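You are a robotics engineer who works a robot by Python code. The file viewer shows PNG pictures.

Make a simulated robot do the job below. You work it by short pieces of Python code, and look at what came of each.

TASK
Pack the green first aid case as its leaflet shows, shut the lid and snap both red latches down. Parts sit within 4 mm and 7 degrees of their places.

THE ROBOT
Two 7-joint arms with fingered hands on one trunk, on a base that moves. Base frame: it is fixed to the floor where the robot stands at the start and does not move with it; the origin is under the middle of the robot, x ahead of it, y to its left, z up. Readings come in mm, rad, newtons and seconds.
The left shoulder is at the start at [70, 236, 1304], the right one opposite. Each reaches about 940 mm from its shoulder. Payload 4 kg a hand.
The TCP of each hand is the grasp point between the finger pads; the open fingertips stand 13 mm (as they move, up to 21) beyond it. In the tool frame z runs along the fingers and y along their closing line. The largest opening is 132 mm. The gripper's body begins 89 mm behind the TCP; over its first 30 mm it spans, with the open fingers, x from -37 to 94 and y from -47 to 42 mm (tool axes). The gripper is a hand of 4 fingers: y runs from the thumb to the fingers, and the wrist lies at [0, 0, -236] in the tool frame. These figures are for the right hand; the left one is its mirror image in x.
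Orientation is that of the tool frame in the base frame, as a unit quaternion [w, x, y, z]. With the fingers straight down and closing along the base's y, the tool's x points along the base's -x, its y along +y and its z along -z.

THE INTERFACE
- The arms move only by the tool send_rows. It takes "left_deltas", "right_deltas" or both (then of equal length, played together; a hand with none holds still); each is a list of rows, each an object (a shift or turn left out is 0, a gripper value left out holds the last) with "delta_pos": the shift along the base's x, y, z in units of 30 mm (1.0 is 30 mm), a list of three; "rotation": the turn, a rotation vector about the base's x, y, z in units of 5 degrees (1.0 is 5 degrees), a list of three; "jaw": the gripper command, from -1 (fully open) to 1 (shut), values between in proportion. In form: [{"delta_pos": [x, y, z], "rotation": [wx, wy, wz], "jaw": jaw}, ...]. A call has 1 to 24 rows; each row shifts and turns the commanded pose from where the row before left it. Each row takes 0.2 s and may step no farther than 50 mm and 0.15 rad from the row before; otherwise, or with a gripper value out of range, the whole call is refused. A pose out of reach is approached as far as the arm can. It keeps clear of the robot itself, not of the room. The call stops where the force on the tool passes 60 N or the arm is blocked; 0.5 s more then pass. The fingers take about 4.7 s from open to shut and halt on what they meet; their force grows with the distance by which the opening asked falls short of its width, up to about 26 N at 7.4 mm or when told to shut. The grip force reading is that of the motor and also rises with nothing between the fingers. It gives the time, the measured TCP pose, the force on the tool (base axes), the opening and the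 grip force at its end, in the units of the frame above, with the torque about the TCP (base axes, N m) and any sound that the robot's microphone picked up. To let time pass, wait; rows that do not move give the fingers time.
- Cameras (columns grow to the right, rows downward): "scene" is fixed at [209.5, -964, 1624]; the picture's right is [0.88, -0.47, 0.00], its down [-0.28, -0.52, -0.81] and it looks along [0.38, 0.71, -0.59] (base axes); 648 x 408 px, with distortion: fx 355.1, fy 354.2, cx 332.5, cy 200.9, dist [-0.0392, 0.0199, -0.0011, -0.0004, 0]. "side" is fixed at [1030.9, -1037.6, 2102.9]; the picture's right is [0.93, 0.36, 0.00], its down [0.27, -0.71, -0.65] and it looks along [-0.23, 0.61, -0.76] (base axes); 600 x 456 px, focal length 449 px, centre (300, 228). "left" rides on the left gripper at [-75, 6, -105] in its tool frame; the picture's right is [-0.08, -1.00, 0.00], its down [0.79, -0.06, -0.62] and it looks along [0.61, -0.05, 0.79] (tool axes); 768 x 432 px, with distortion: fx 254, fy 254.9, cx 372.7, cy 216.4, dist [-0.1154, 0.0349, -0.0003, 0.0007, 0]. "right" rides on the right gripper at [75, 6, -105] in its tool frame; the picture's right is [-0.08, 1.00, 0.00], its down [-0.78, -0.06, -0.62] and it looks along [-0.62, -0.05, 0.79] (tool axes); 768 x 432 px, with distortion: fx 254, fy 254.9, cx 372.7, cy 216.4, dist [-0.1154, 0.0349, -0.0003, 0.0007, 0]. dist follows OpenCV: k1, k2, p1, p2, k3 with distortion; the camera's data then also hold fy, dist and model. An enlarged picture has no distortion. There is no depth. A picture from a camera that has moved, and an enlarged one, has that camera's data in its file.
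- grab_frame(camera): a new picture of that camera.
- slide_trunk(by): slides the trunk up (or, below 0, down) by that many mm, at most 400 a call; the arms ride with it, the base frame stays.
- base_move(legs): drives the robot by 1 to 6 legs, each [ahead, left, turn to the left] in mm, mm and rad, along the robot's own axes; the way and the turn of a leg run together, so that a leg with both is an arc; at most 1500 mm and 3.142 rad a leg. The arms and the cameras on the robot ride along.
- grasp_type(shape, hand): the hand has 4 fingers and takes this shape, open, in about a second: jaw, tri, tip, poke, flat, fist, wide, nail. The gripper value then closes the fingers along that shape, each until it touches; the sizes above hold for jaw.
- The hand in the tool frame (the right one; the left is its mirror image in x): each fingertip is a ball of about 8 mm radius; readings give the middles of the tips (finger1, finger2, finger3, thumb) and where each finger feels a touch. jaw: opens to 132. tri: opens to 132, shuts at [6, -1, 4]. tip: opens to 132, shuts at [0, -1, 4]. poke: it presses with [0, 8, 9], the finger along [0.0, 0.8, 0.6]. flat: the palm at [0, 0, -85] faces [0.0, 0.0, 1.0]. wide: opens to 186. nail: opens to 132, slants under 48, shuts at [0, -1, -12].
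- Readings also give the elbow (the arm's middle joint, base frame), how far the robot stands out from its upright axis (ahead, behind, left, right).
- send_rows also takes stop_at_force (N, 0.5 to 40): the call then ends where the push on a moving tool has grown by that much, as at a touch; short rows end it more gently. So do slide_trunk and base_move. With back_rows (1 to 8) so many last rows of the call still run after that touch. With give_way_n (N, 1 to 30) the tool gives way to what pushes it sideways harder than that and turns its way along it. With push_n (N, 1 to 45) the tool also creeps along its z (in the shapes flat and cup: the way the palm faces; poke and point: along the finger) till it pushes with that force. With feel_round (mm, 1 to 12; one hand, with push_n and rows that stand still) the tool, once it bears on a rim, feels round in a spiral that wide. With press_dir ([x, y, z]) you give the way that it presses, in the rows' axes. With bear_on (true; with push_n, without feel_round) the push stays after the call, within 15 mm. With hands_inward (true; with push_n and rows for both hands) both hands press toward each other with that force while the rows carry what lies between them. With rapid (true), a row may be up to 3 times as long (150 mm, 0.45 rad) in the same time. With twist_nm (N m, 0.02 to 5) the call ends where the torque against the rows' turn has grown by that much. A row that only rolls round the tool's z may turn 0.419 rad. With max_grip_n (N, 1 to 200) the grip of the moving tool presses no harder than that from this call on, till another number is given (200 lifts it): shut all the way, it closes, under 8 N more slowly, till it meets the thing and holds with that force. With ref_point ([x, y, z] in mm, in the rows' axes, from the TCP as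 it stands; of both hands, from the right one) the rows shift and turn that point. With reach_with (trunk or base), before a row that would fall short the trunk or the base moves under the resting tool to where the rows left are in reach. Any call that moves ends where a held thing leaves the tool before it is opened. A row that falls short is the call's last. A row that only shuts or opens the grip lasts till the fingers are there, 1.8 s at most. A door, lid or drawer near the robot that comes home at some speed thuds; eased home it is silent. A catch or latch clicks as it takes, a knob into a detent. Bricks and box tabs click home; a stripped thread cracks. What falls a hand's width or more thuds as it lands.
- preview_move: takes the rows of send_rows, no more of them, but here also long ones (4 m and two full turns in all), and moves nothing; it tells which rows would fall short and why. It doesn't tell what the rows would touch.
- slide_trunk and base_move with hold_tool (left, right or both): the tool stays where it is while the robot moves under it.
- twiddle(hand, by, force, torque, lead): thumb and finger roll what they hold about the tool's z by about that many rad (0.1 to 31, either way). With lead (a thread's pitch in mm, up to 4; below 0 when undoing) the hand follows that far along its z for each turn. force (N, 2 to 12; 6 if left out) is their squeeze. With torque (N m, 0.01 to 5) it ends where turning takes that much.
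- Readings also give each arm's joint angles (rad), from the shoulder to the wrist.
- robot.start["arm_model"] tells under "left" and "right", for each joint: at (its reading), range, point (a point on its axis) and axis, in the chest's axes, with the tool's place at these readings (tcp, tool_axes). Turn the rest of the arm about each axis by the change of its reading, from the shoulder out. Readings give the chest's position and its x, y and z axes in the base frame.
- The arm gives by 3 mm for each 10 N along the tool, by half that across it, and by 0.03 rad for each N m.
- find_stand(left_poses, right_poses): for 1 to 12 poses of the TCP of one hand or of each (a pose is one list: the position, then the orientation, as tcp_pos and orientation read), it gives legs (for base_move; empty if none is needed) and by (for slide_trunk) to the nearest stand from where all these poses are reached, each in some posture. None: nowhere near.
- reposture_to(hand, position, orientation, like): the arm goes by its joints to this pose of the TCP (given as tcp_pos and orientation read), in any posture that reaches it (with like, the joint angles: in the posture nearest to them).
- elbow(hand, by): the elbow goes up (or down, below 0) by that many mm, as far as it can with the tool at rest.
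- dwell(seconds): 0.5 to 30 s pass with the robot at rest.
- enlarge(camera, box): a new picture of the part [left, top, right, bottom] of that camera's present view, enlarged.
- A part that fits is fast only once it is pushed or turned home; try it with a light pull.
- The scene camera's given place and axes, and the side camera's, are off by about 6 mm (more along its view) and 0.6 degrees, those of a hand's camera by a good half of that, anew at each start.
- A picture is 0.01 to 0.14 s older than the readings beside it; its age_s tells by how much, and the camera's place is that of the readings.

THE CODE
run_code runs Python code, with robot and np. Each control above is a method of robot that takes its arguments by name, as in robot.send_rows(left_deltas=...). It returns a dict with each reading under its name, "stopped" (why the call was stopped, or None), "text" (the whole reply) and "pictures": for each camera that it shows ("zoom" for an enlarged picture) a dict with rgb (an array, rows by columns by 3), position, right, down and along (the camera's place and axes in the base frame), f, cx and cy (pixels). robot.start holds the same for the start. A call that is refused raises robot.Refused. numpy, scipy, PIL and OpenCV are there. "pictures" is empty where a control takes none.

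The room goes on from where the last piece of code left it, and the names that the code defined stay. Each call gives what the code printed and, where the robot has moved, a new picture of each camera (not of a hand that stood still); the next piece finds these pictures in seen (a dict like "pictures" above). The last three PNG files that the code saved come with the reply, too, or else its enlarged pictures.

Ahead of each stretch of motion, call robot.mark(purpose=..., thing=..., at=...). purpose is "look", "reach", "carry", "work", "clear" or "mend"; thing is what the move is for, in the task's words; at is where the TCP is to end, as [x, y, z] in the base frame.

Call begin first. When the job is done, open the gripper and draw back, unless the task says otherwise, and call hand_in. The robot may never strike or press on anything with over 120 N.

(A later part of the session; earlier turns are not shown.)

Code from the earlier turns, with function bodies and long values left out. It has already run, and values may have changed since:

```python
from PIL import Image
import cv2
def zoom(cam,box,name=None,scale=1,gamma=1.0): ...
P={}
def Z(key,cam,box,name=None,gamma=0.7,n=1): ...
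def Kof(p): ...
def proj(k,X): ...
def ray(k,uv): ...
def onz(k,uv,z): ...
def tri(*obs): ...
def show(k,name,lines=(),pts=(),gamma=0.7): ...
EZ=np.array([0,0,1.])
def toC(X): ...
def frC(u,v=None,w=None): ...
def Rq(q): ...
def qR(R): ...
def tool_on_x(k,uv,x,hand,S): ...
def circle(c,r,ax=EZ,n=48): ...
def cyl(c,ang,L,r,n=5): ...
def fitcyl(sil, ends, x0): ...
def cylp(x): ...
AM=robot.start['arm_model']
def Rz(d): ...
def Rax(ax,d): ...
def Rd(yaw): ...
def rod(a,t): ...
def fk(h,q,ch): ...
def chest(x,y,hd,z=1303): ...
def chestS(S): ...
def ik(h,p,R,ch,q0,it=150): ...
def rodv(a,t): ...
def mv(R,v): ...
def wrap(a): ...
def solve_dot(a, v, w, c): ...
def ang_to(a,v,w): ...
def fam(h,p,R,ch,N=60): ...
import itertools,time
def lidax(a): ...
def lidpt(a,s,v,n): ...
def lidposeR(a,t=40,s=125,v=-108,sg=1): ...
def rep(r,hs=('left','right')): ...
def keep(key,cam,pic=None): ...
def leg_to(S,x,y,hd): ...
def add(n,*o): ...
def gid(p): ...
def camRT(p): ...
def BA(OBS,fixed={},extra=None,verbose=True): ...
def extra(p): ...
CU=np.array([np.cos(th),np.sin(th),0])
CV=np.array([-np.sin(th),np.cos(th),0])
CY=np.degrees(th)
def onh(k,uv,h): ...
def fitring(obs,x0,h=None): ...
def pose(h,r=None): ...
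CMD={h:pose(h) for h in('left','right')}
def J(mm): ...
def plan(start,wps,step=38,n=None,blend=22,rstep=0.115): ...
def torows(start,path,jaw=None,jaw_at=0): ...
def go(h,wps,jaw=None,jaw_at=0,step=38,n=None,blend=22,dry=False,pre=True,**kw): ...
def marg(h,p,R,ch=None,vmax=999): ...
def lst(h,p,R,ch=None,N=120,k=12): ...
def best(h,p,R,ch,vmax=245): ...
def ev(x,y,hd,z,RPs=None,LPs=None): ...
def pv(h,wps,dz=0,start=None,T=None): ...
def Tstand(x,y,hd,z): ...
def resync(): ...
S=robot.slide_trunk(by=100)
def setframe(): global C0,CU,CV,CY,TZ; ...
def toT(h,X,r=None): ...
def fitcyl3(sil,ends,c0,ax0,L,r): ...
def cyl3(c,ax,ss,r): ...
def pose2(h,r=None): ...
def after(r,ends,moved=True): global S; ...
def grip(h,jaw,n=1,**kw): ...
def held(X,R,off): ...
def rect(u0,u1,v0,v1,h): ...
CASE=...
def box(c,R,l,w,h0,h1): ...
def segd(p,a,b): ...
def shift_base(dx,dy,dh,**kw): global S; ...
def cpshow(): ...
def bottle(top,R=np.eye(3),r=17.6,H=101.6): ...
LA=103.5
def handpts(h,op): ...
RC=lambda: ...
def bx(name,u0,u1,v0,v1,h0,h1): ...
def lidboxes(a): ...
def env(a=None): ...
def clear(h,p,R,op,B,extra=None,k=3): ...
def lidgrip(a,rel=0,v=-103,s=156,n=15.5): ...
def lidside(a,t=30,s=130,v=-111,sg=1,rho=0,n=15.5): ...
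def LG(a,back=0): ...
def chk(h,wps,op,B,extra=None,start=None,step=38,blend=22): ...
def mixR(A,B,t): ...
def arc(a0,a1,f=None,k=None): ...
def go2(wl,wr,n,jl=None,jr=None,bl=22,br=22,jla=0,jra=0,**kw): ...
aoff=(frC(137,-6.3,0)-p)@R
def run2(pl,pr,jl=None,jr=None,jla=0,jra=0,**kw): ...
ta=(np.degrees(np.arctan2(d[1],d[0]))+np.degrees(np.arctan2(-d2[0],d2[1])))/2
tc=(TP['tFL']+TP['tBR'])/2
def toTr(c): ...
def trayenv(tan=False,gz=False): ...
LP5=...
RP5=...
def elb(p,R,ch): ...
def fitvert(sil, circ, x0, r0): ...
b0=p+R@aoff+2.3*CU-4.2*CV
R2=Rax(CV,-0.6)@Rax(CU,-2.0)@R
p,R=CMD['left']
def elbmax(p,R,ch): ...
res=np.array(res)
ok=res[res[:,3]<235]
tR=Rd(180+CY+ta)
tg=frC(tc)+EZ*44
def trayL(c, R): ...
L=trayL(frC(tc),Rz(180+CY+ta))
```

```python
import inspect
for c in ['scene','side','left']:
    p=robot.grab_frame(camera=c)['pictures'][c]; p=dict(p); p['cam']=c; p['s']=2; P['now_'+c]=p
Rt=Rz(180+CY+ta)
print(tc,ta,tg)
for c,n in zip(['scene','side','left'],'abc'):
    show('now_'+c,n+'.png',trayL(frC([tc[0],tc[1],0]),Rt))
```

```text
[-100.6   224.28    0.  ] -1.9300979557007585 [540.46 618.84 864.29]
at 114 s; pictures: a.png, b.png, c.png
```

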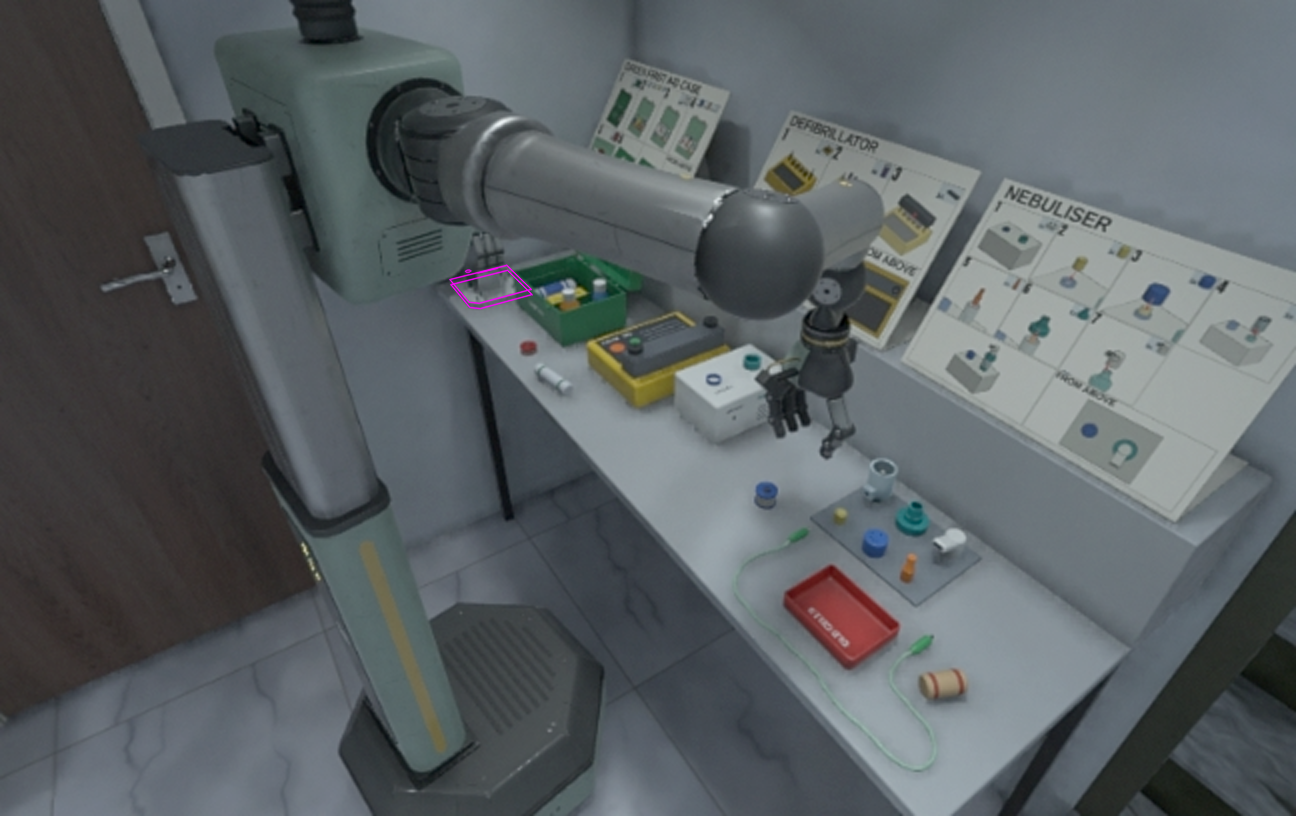

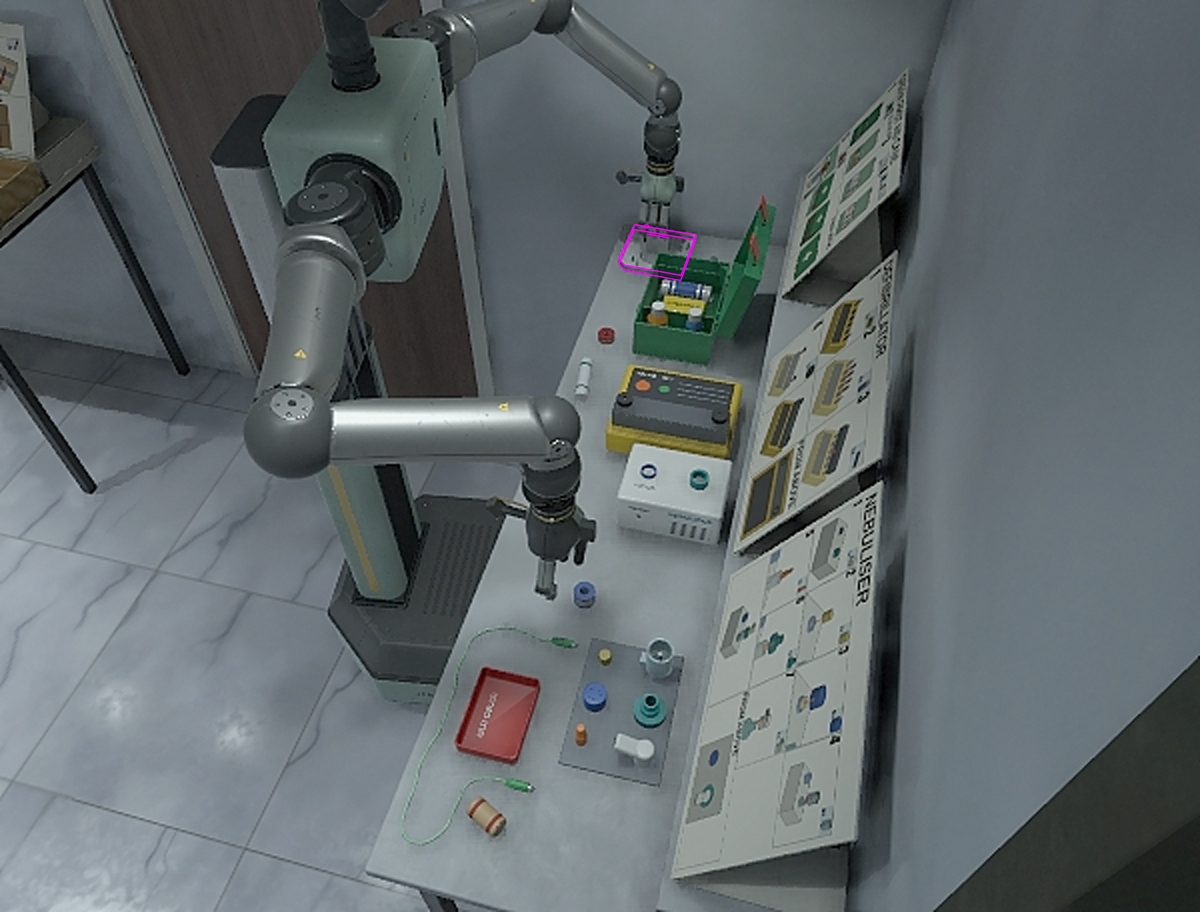

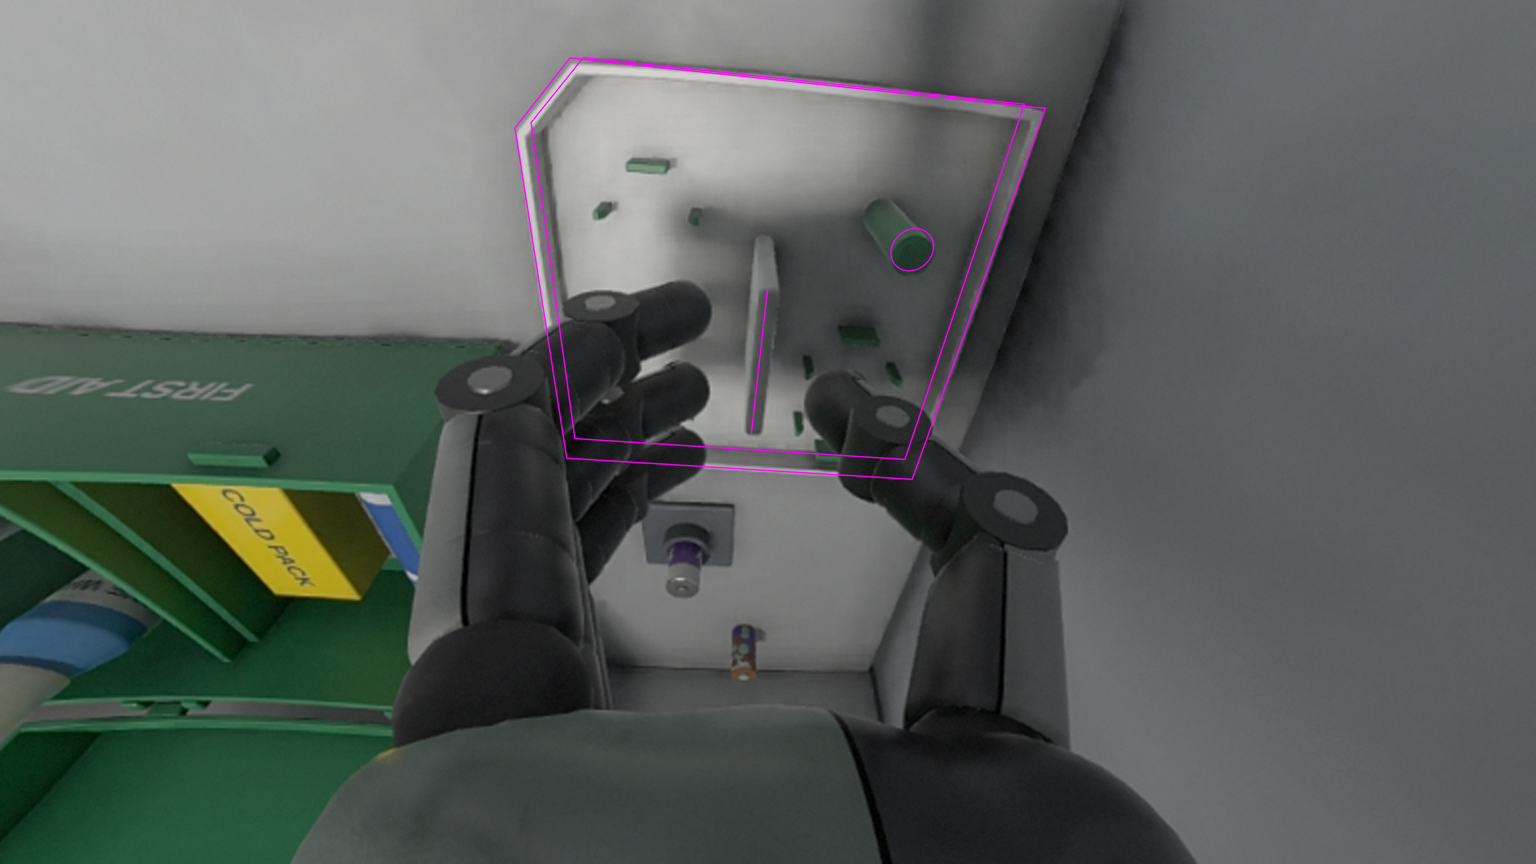

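```python
print(toC(CMD['left'][0]), toC(pose2('left')[0]))
robot.mark(purpose='reach',thing='white tray',at=tg.tolist())
go('left',[(tg,tR)],n=4)
grip('left',1.0,max_grip_n=14)
grip('left',1.0,n=1)
rep(S,('left',))
Z('a','left',(240,10,560,260),'a.png')
```

```text
[-101.28  223.93   74.54] [-101.96  223.59   75.07]
left err [ 0.06 -0.04 -1.03] [-0.22 -0.12 -0.17]
t 114.6 stopped: None {}
left [541.  619.5 863.6] C [-99.99 224.87  43.31] ypr [-175.53    0.11    0.23] F [-0.3, -1.1, -0.2] M [0.01, 0.01, -0.04] open 24.8 gf 0.0
   q [1.433, 1.079, -2.18, 1.267, -0.843, 0.14, 0.075] elbowC [-322.5   181.66  539.41] tips [[-22.4, 21.0, 6.6], [0.2, 21.2, 4.2], [23.0, 21.2, 5.8], [0.1, -22.3, 4.3]] {}
left err [ 0.43 -0.16 -0.28] [ 0.01 -0.17 -0.09]
t 116.4 stopped: None {}
left [541.4 619.2 863.8] C [-99.62 224.52  43.51] ypr [-175.53    0.22    0.12] F [-0.2, 0.4, 0.3] M [-0.01, -0.03, 0.0] open 1.8 gf 14.3
   q [1.433, 1.079, -2.18, 1.269, -0.843, 0.138, 0.075] elbowC [-322.5   181.66  539.41] tips [[-23.2, 8.6, 5.1], [-0.3, 8.2, 4.8], [23.3, 8.3, 5.0], [0.4, -11.3, 3.6]] {'left_touch': [[-23.1, 1.9, 4.2], [-0.3, 2.1, 5.1], [22.8, 2.7, 4.3], [-0.2, -4.0, 4.0]]}
{'left_mean force': [-0.04, -0.08, -0.01], 'right_mean force': [-0.04, 0.27, -0.12]}
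left err [ 0.54 -0.28 -0.38] [ 0.01 -0.17 -0.2 ]
t 116.7 stopped: None {}
left [541.5 619.2 863.7] C [-99.52 224.51  43.41] ypr [-175.64    0.22    0.12] F [-0.1, -0.4, 0.6] M [-0.02, -0.04, 0.02] open 1.8 gf 14.1
   q [1.433, 1.079, -2.18, 1.269, -0.843, 0.138, 0.075] elbowC [-322.5   181.66  539.41] tips [[-23.2, 8.6, 5.1], [-0.3, 8.2, 4.8], [23.3, 8.3, 5.0], [0.4, -11.3, 3.6]] {'left_touch': [[-23.6, 2.7, 5.6], [-0.4, 1.5, 4.9], [23.2, 2.0, 4.8], [-0.1, -3.6, 4.3]]}
{'left_mean force': [-0.08, 0.5, 0.45], 'right_mean force': [-0.26, 0.55, -0.07]}
t 116.7 stopped: None {}
left [541.5 619.2 863.7] C [-99.52 224.51  43.41] ypr [-175.64    0.22    0.12] F [-0.1, -0.4, 0.6] M [-0.02, -0.04, 0.02] open 1.8 gf 14.1
   q [1.433, 1.079, -2.18, 1.269, -0.843, 0.138, 0.075] elbowC [-322.5   181.66  539.41] tips [[-23.2, 8.6, 5.1], [-0.3, 8.2, 4.8], [23.3, 8.3, 5.0], [0.4, -11.3, 3.6]] {'left_touch': [[-23.6, 2.7, 5.6], [-0.4, 1.5, 4.9], [23.2, 2.0, 4.8], [-0.1, -3.6, 4.3]]}
at 117 s; pictures: scene, left, side, a.png
```

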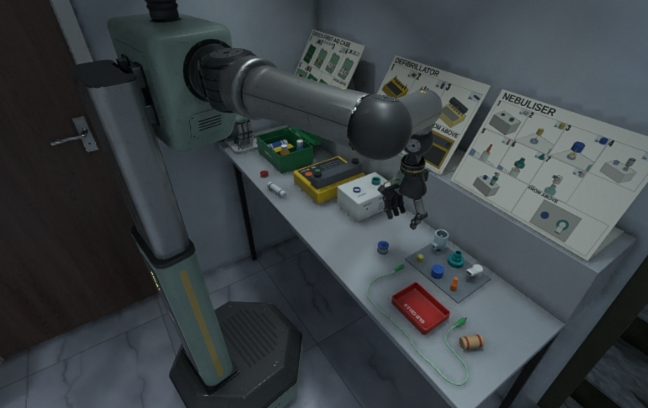

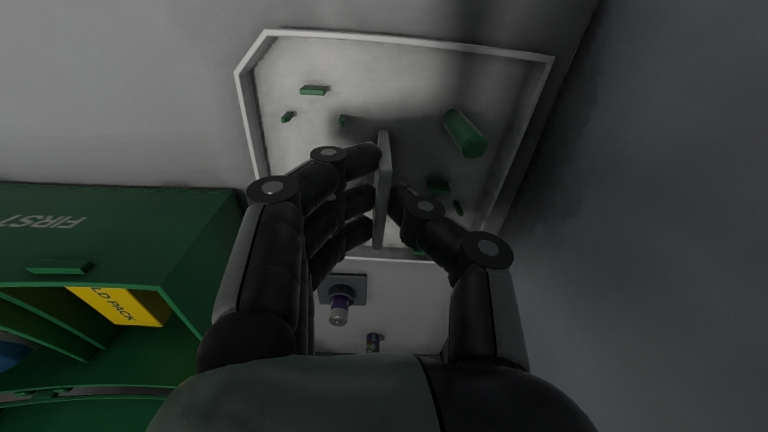

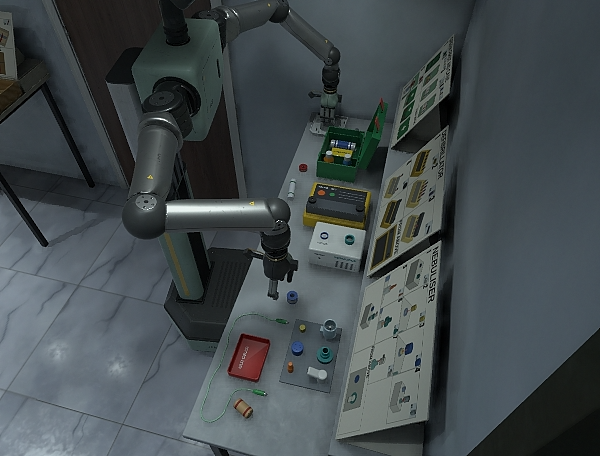

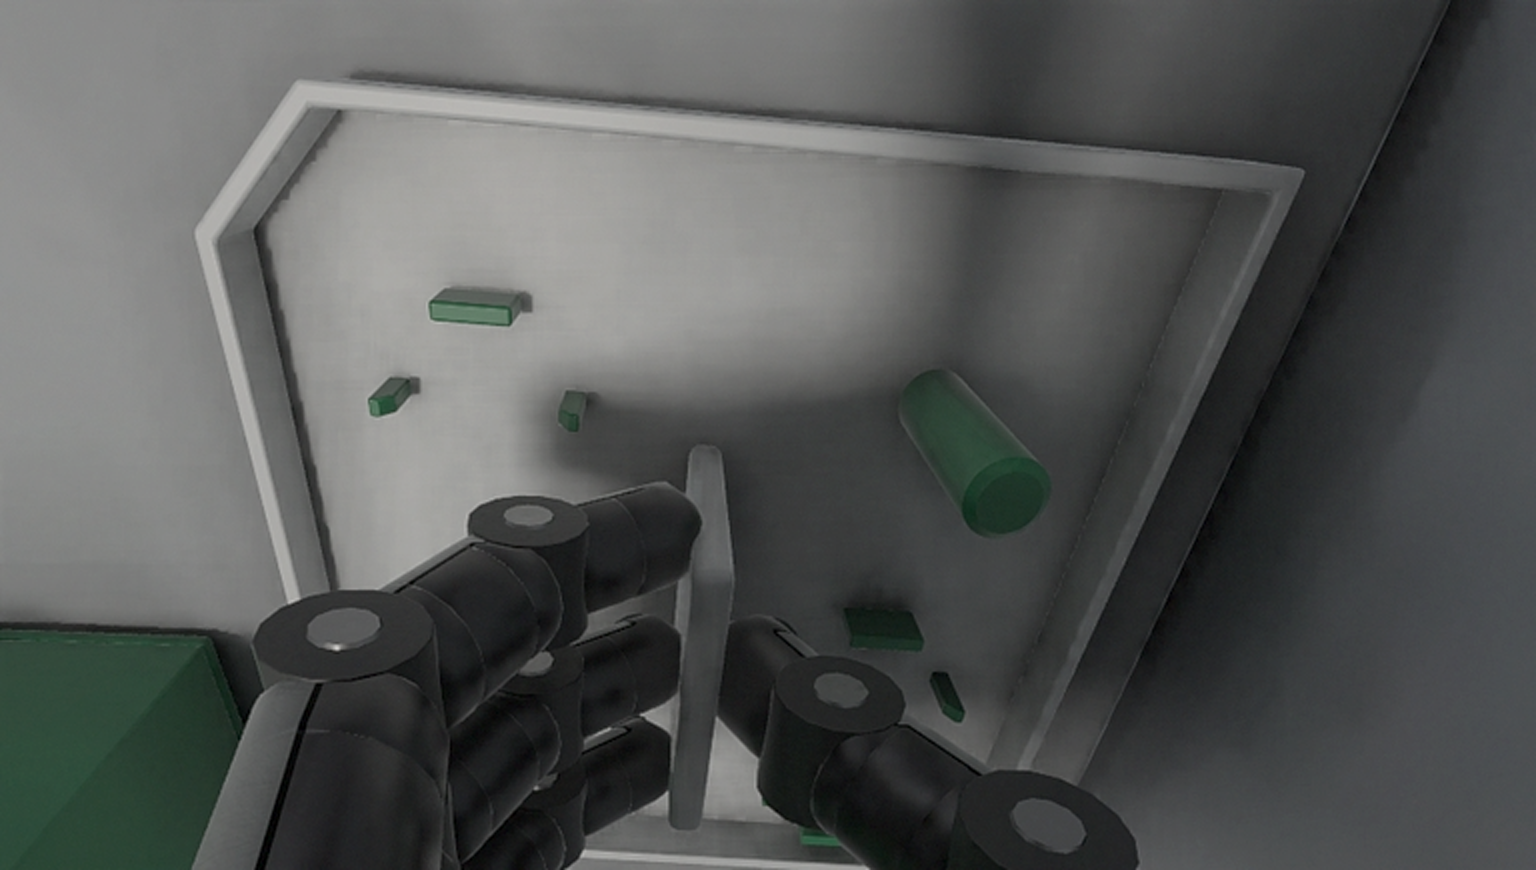

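```python
Z('t0','left',(200,0,584,280))
pg,Rg=pose2('left')
robot.mark(purpose='carry',thing='white tray',at=frC([0,36,101]).tolist())
go('left',[(frC([-100.6,224,85]),tR),(frC([-100,208,150]),tR)],n=7)
Z('t1','left',(200,0,584,280))
a=(255*(P['t0']['rgb']/255.)**0.7);b=(255*(P['t1']['rgb']/255.)**0.7)
im=np.dstack([a.mean(2),b.mean(2),b.mean(2)]).astype(np.uint8)
Image.fromarray(cv2.resize(im,None,fx=2,fy=2)).save('a.png')
show('t1','b.png')
```

```text
left err [-0.09  1.2  -0.25] [-0.11 -0.23 -0.29]
t 118.6 stopped: None {}
left [542.9 604.1 970.4] C [-99.86 209.35 150.11] ypr [-175.64    0.22    0.12] F [-0.3, 0.3, -0.4] M [-0.03, 0.0, 0.01] open 1.7 gf 14.0
   q [1.672, 1.227, -2.098, 1.503, -1.136, 0.063, 0.093] elbowC [-364.69  201.62  580.91] tips [[-23.2, 8.6, 5.1], [-0.3, 8.2, 4.8], [23.3, 8.3, 5.0], [0.4, -11.3, 3.6]] {'left_touch': [[-23.0, 1.7, 4.6], [-0.6, 2.2, 4.9], [22.5, 2.1, 4.4], [0.2, -3.9, 3.6]]}
at 119 s; pictures: scene, left, side, a.png, b.png
```

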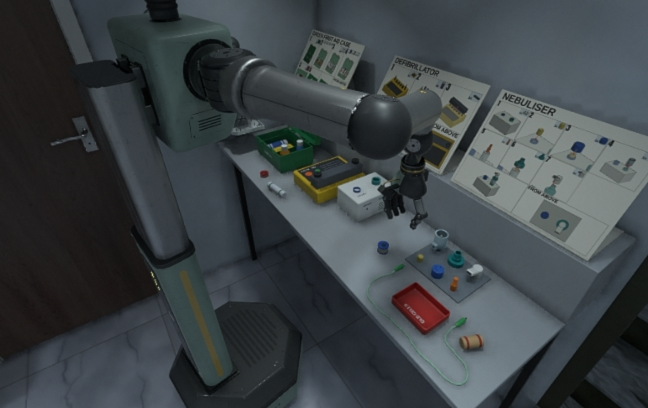

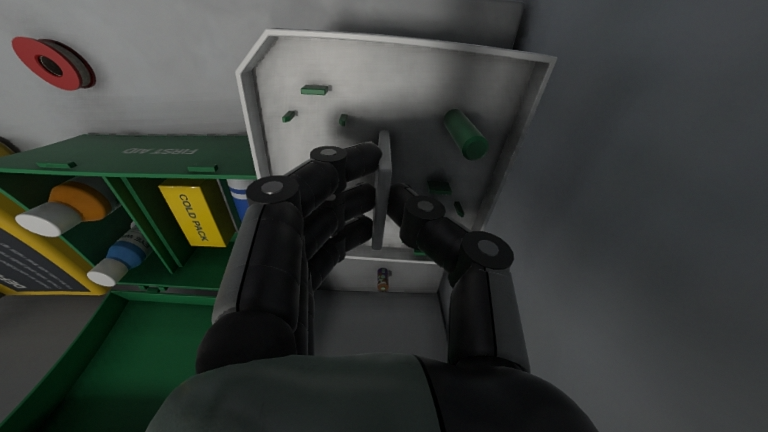

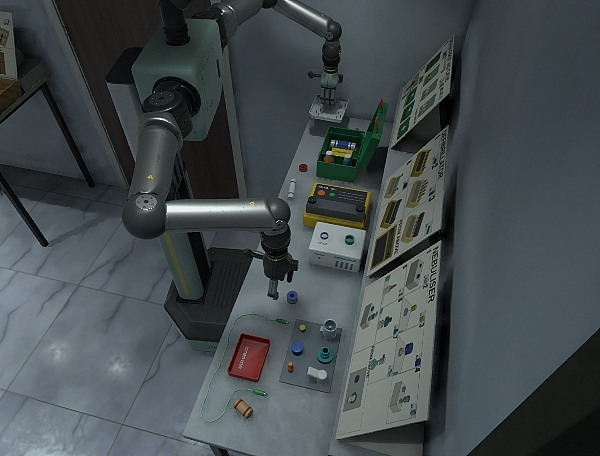

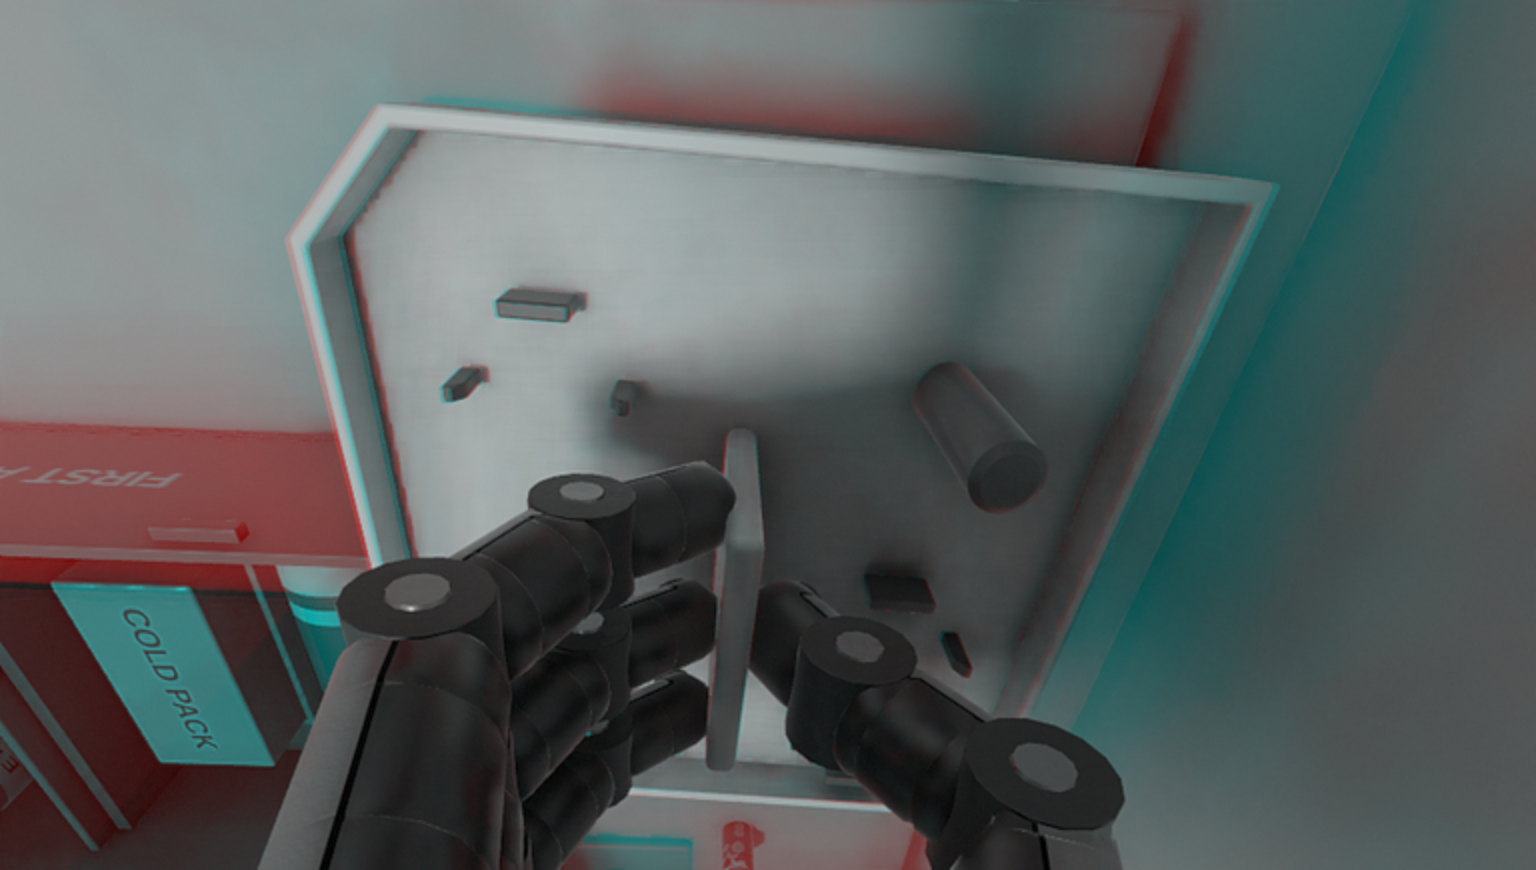

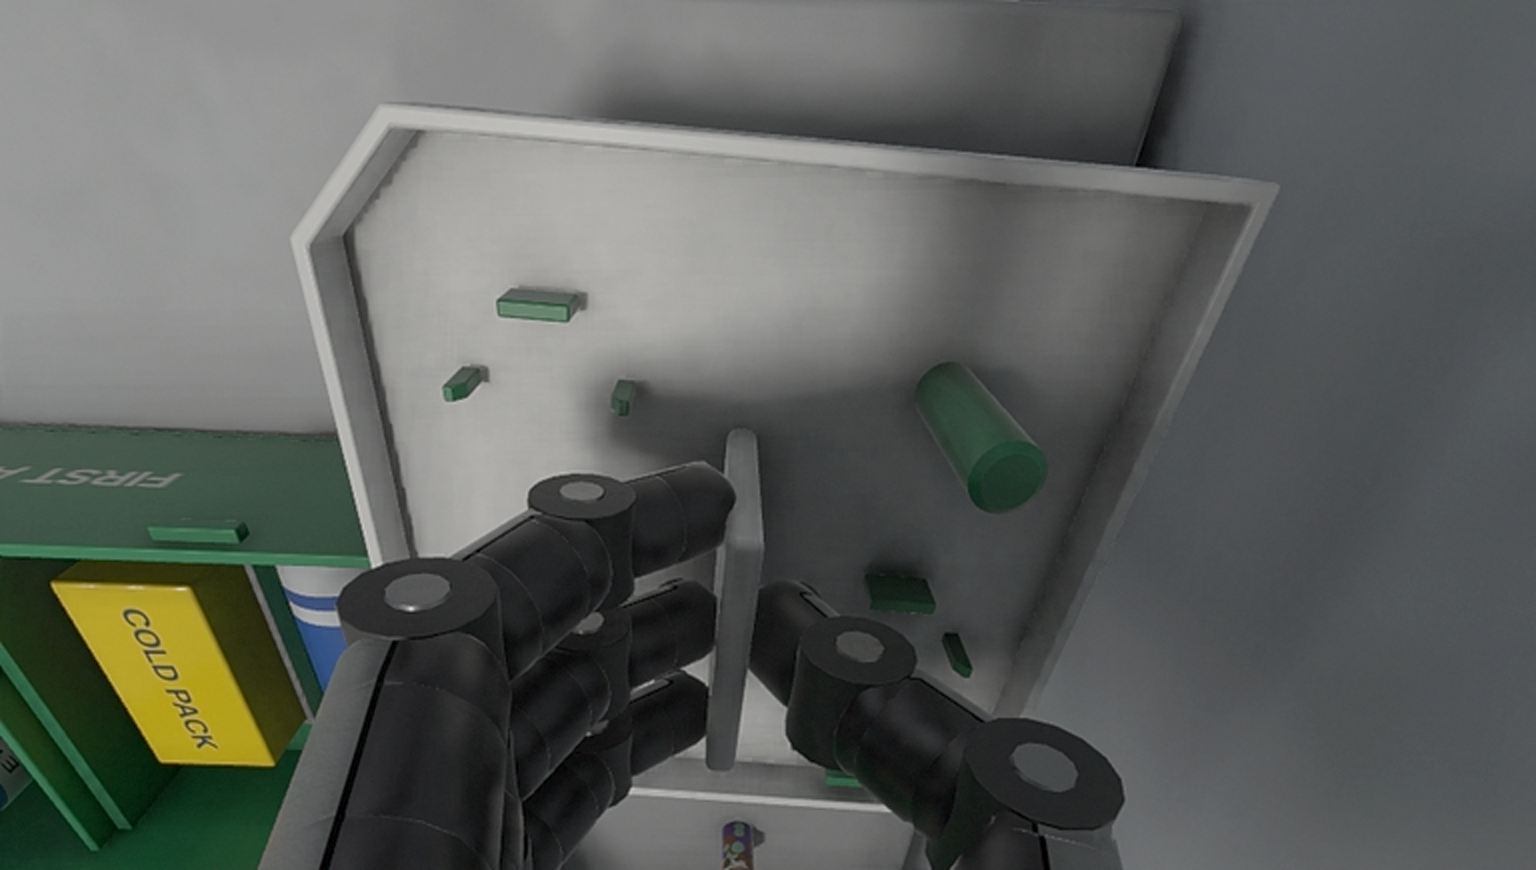

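```python
y0=180+CY+ta
wps=[(frC([-95,165,172]),Rd(y0-45)),(frC([-70,110,176]),Rd(y0-90)),(frC([-42,62,174]),Rd(y0-135)),(frC([-8,42,166]),Rd(CY))]
print(chk('left',wps,2,env(LA)))
path=go('left',wps,n=24,dry=True,blend=60)
# tray corner clearances
for p,R in path:
    Rt=R@Rd(0).T; c=p-EZ*43.4
    o=np.array(trayL(c,Rt)[1]); oc=toC(o)
    lidu=84.3+(oc[:,2]-85)*np.tan(np.radians(13.5))
    print(toC(p).round(), 'vmax',oc[:,1].max().round(),'vmin',oc[:,1].min().round(),'lid gap',(lidu-oc[:,0]).min().round(),'h',oc[0,2].round())
```

```text
[(32.5, ('latch', 'cam'), 59), (74.5, ('wall', 't prox'), 0), (75.5, ('front', 'f3 dist'), 18), (77.8, ('front', 'f2 dist'), 29)]
PREVIEW every row is in reach
left fingertips at the last pose, as now bent (base frame): [[675.0, 460.0, 981.0], [653.0, 457.0, 981.0], [630.0, 454.0, 981.0], [655.0, 438.0, 982.0]]
[[-100.  207.  151.]
 [ -99.  202.  153.]
 [ -98.  195.  157.]
 [ -97.  187.  161.]
 [ -96.  178.  165.]
 [ -95.  170.  168.]
 [ -92.  161.  171.]
 [ -88.  151.  173.]
 [ -84.  141.  174.]
 [ -79.  131.  174.]
 [ -75.  121.  175.]
 [ -70.  111.  175.]
 [ -65.  101.  175.]
 [ -60.   92.  175.]
 [ -54.   83.  175.]
 [ -49.   75.  174.]
 [ -43.   67.  174.]
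 [ -37.   61.  173.]
 [ -31.   56.  171.]
 [ -25.   52.  170.]
 [ -18.   48.  168.]
 [ -13.   45.  167.]
 [  -9.   43.  166.]
 [  -8.   42.  166.]]
[-100.  207.  151.] vmax 291.0 vmin 123.0 lid gap 109.0 h 107.0
[-99. 202. 153.] vmax 291.0 vmin 113.0 lid gap 103.0 h 110.0
[-98. 195. 157.] vmax 291.0 vmin 98.0 lid gap 96.0 h 113.0
[-97. 187. 161.] vmax 289.0 vmin 84.0 lid gap 89.0 h 117.0
[-96. 178. 165.] vmax 285.0 vmin 72.0 lid gap 84.0 h 122.0
[-95. 170. 168.] vmax 278.0 vmin 61.0 lid gap 80.0 h 125.0
[-92. 161. 171.] vmax 269.0 vmin 53.0 lid gap 78.0 h 128.0
[-88. 151. 173.] vmax 256.0 vmin 46.0 lid gap 77.0 h 129.0
[-84. 141. 174.] vmax 241.0 vmin 41.0 lid gap 77.0 h 130.0
[-79. 131. 174.] vmax 223.0 vmin 38.0 lid gap 79.0 h 131.0
[-75. 121. 175.] vmax 204.0 vmin 37.0 lid gap 83.0 h 132.0
[-70. 111. 175.] vmax 187.0 vmin 33.0 lid gap 84.0 h 132.0
[-65. 101. 175.] vmax 186.0 vmin 14.0 lid gap 70.0 h 132.0
[-60.  92. 175.] vmax 182.0 vmin -4.0 lid gap 57.0 h 132.0
[-54.  83. 175.] vmax 177.0 vmin -19.0 lid gap 46.0 h 131.0
[-49.  75. 174.] vmax 171.0 vmin -32.0 lid gap 37.0 h 131.0
[-43.  67. 174.] vmax 163.0 vmin -42.0 lid gap 30.0 h 130.0
[-37.  61. 173.] vmax 157.0 vmin -47.0 lid gap 25.0 h 129.0
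[-31.  56. 171.] vmax 152.0 vmin -49.0 lid gap 22.0 h 128.0
[-25.  52. 170.] vmax 145.0 vmin -49.0 lid gap 21.0 h 126.0
[-18.  48. 168.] vmax 137.0 vmin -45.0 lid gap 22.0 h 125.0
[-13.  45. 167.] vmax 129.0 vmin -41.0 lid gap 24.0 h 124.0
[ -9.  43. 166.] vmax 123.0 vmin -38.0 lid gap 26.0 h 123.0
[ -8.  42. 166.] vmax 121.0 vmin -37.0 lid gap 27.0 h 123.0
at 119 s; pictures: scene, side
```

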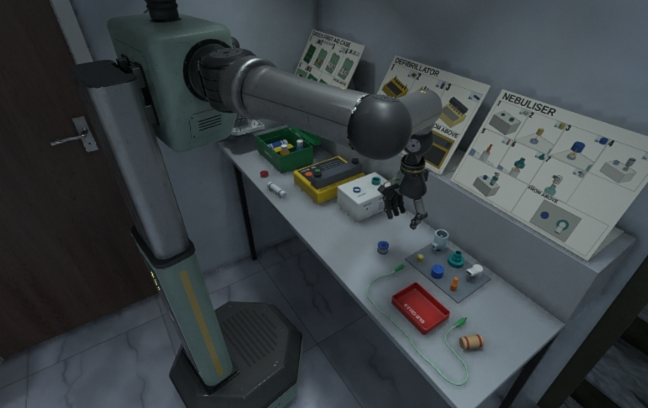

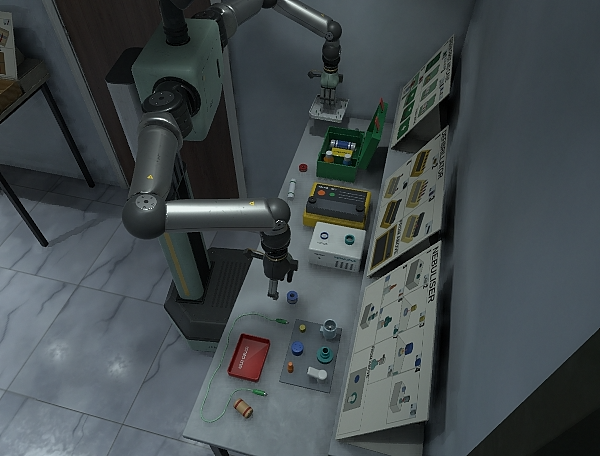

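```python
ch=chestS() if len(inspect.signature(chestS).parameters)==0 else chestS(S)
print(AM['left']['range'])
for p,R in path[::4]+[path[-1],(frC([0,36,140]),Rd(CY)),(frC([0,36,101]),Rd(CY))]:
    b=best('left',p,R,ch); print(toC(p).round(),round(elbmax(p,R,ch)),None if b is None else b[[0,1,2,3,4,5,6,10]].round(2))
```

```text
[[-1.15192, 2.96706], [-0.40143, 2.56563], [-2.56563, 2.56563], [0.03491, 2.51327], [-1.46608, 1.46608], [-2.00713, 2.00713], [-3.00197, 3.00197]]
[-100.  207.  151.] 201 [ 1.71  1.2  -2.15  1.5  -1.12  0.08  0.08  0.3 ]
[-96. 178. 165.] 200 [ 1.81  1.18 -2.24  1.6  -1.12  0.08 -0.32  0.32]
[-84. 141. 174.] 196 [ 1.84  1.13 -2.26  1.67 -1.12  0.07 -0.79  0.3 ]
[-65. 101. 175.] 186 [ 1.81  1.05 -2.22  1.7  -1.12  0.07 -1.27  0.34]
[-43.  67. 174.] 173 [ 1.77  0.96 -2.18  1.69 -1.12  0.07 -1.77  0.35]
[-18.  48. 168.] 156 [ 1.73  0.87 -2.14  1.61 -1.12  0.08 -2.34  0.35]
[ -8.  42. 166.] 150 [ 1.76  0.82 -2.21  1.59 -1.07  0.12 -2.53  0.36]
[  0.  36. 140.] 140 [ 1.65  0.79 -2.13  1.52 -1.07  0.08 -2.56  0.4 ]
[  0.  36. 101.] 133 [ 1.55  0.77 -2.11  1.45 -1.02  0.05 -2.59  0.41]
at 119 s; pictures: none, as the robot has not moved
```

```python
wps[-1]=(frC([-1,39,160]),Rd(CY))
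go('left',wps,n=24,blend=60)
p,R=pose2('left'); Rt=R@Rd(0).T
Z('t2','left',(200,0,584,280)); show('t2','a.png',CASE)
Z('sd','side',(300,100,400,190),n=3); show('sd','b.png',CASE+trayL(p-EZ*43.4,Rt))
Z('sc','scene',(245,115,330,180),n=3); show('sc','c.png',CASE+trayL(p-EZ*43.4,Rt))
```

```text
left err [0.34 0.25 0.86] [-0.01  0.23  0.19]
t 123.8 stopped: None {}
left [661.7 447.9 981.1] C [  0.27  40.57 160.81] ypr [6.77 0.23 0.01] F [0.1, 0.6, -0.4] M [-0.01, 0.01, 0.04] open 1.7 gf 13.9
   q [1.745, 0.805, -2.204, 1.569, -1.065, 0.122, -2.529] elbowC [-237.29  133.18  611.31] tips [[-23.2, 8.6, 5.1], [-0.3, 8.2, 4.8], [23.3, 8.3, 5.0], [0.4, -11.3, 3.6]] {'left_touch': [[-23.1, 2.0, 5.2], [-0.1, 2.2, 5.4], [22.6, 1.9, 4.6], [0.0, -4.3, 2.9]]}
at 124 s; pictures: scene, left, side, a.png, b.png, c.png
```

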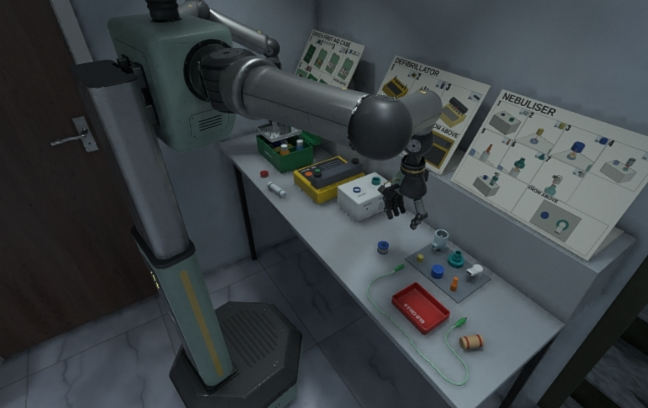

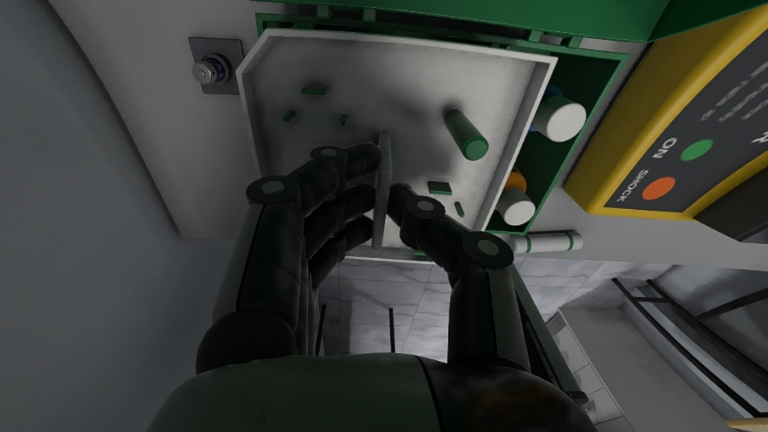

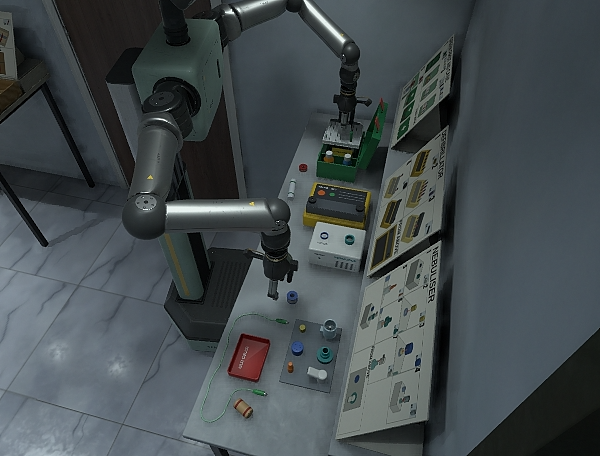

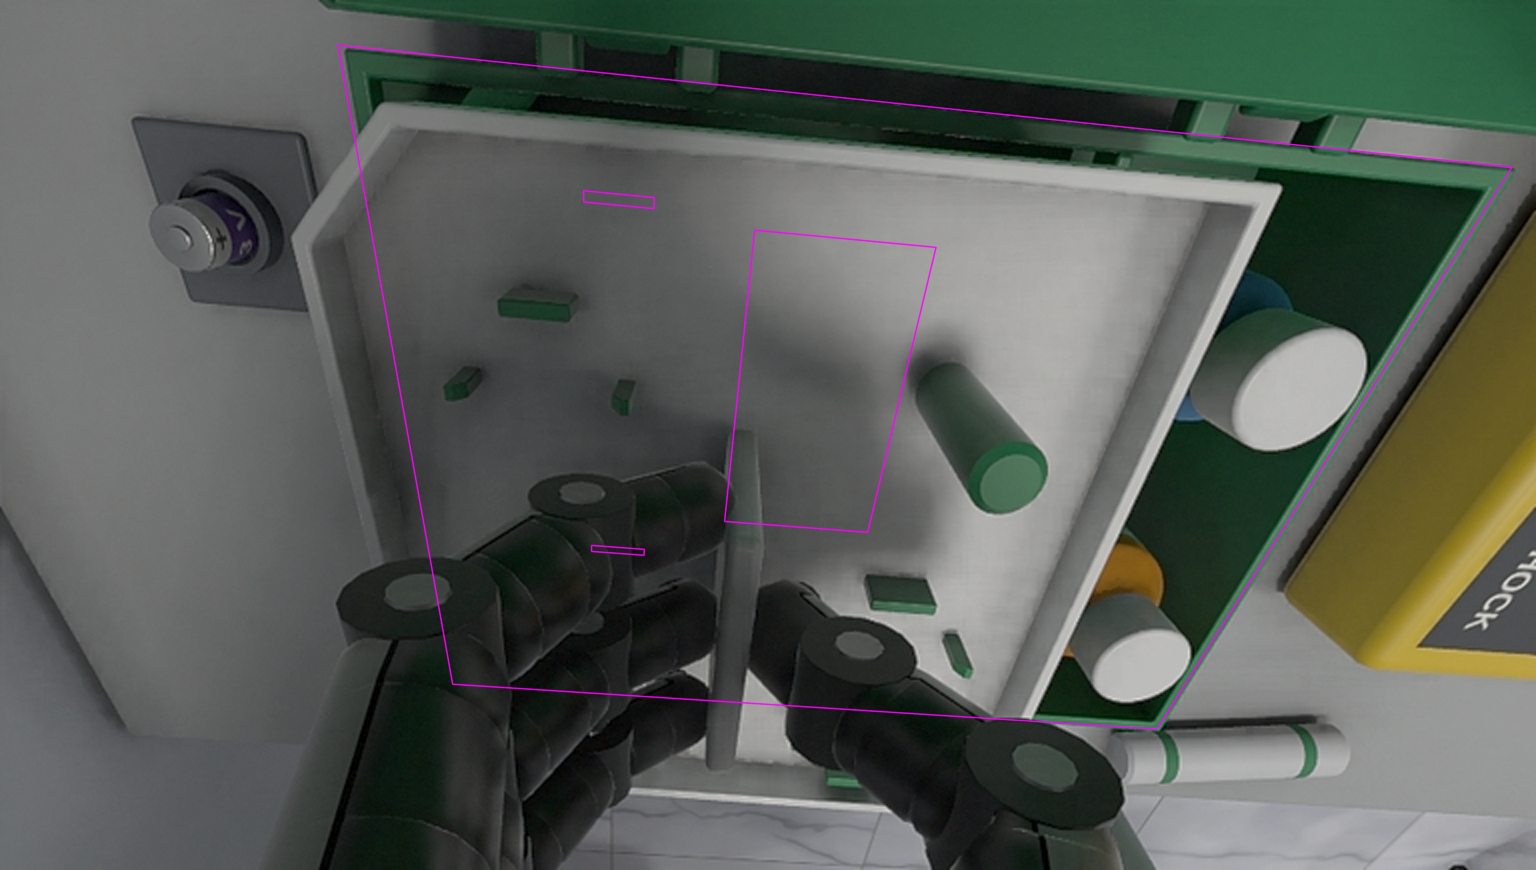

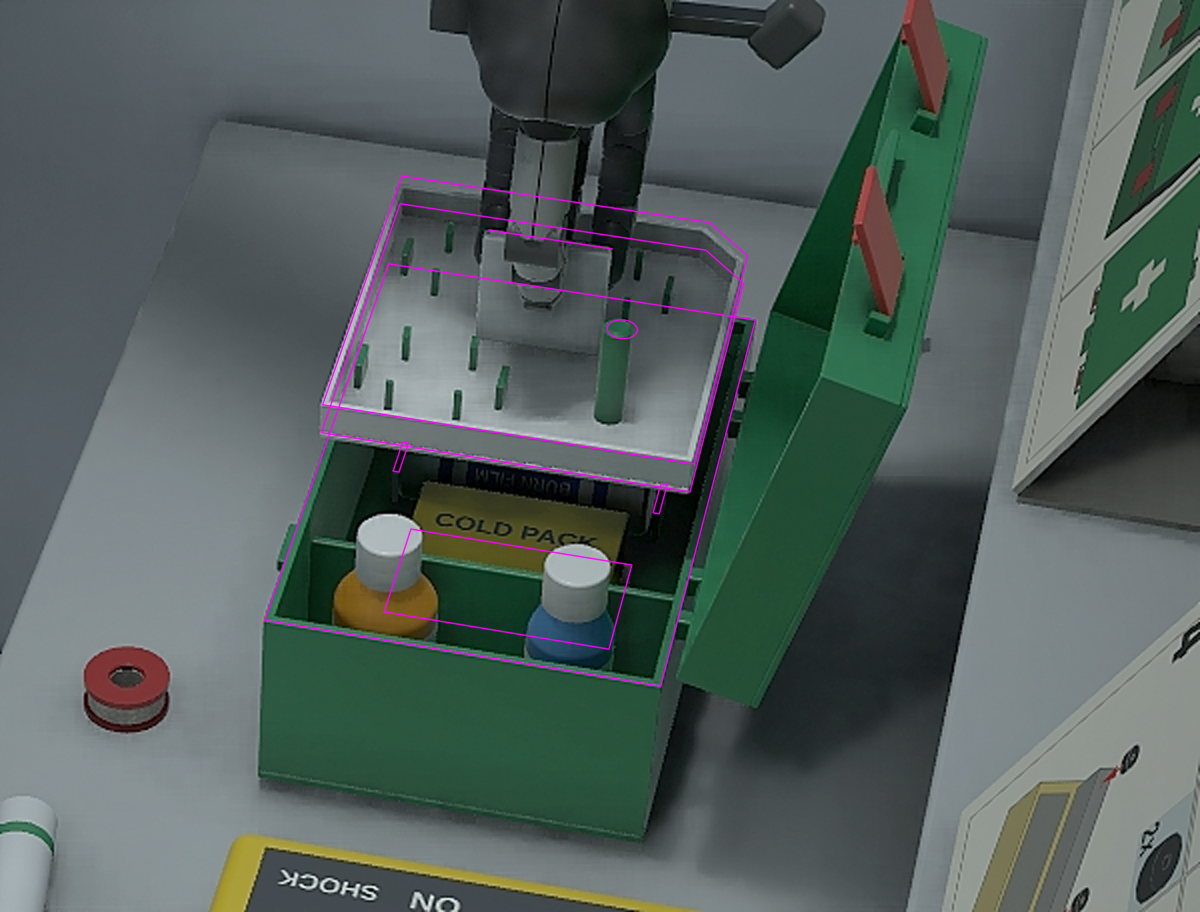

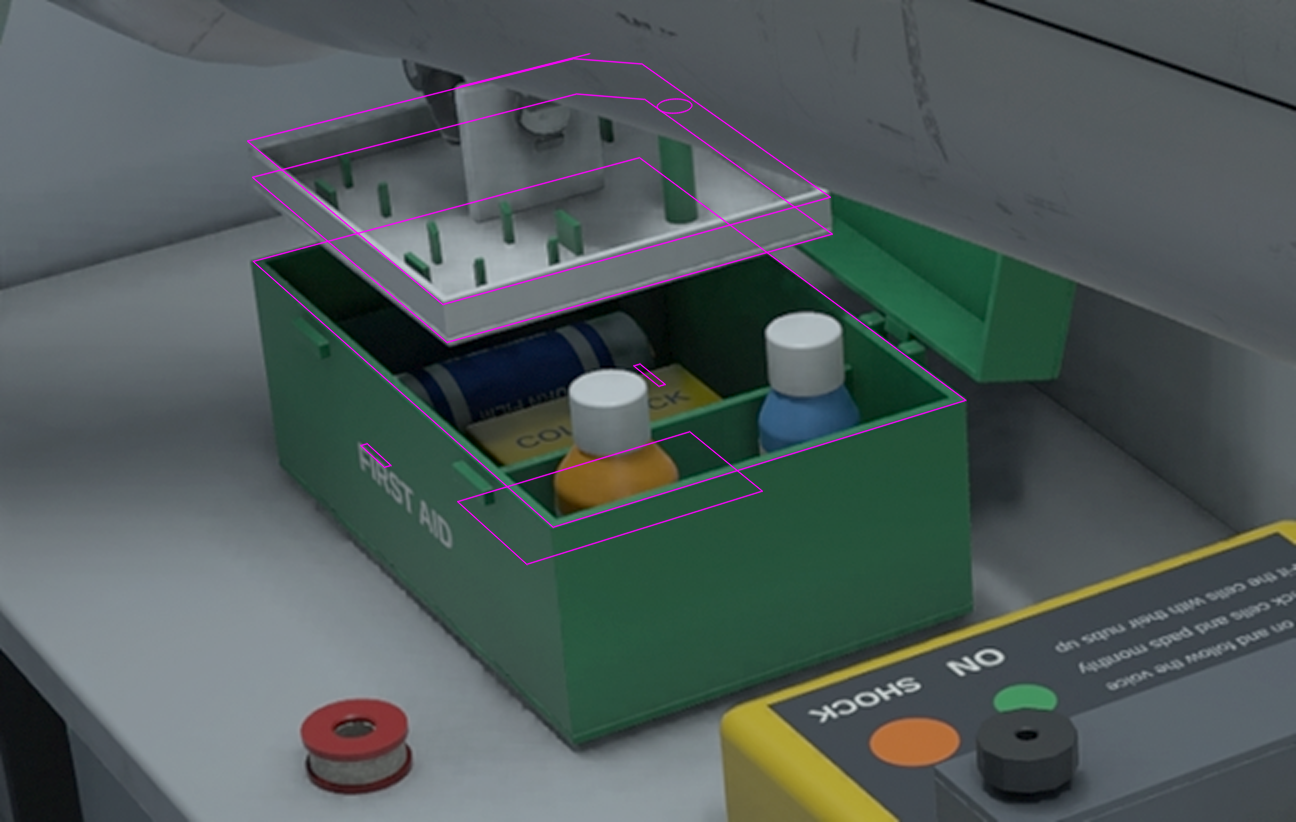

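```python
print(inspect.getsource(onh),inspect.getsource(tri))
ht=toC(p)[2]-43.4+14; print(toC(p),ht)
for nm,uv,h in [('tRR',(1281,184),ht),('tch1',(382,103),ht),('tch2',(292,240),ht),('tR',(1030,718),ht),('peg',(1009,484),ht+29),('cRL',(341,46),85),('cRR',(1511,168),85),('cFR',(1160,728),85),('cRLi',(364,72),85),('cRRi',(1482,189),85)]:
    print(nm,onh('t2',uv,h))
Z('sd1','side',(320,128,345,158),'a.png',n=3)
Z('sd2','side',(347,112,372,162),'b.png',n=3)
```

```text
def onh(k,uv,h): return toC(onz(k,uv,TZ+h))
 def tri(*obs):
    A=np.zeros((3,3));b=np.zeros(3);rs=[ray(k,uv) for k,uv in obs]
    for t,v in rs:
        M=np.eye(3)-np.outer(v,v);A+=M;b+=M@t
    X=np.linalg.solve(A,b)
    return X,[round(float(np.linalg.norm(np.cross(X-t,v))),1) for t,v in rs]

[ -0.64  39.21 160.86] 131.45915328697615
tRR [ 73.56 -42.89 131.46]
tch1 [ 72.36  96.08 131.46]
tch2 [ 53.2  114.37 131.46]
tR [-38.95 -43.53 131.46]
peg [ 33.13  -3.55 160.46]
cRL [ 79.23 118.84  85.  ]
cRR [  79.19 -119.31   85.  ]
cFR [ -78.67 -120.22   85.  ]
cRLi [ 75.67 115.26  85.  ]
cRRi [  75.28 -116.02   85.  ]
at 124 s; pictures: a.png, b.png
```

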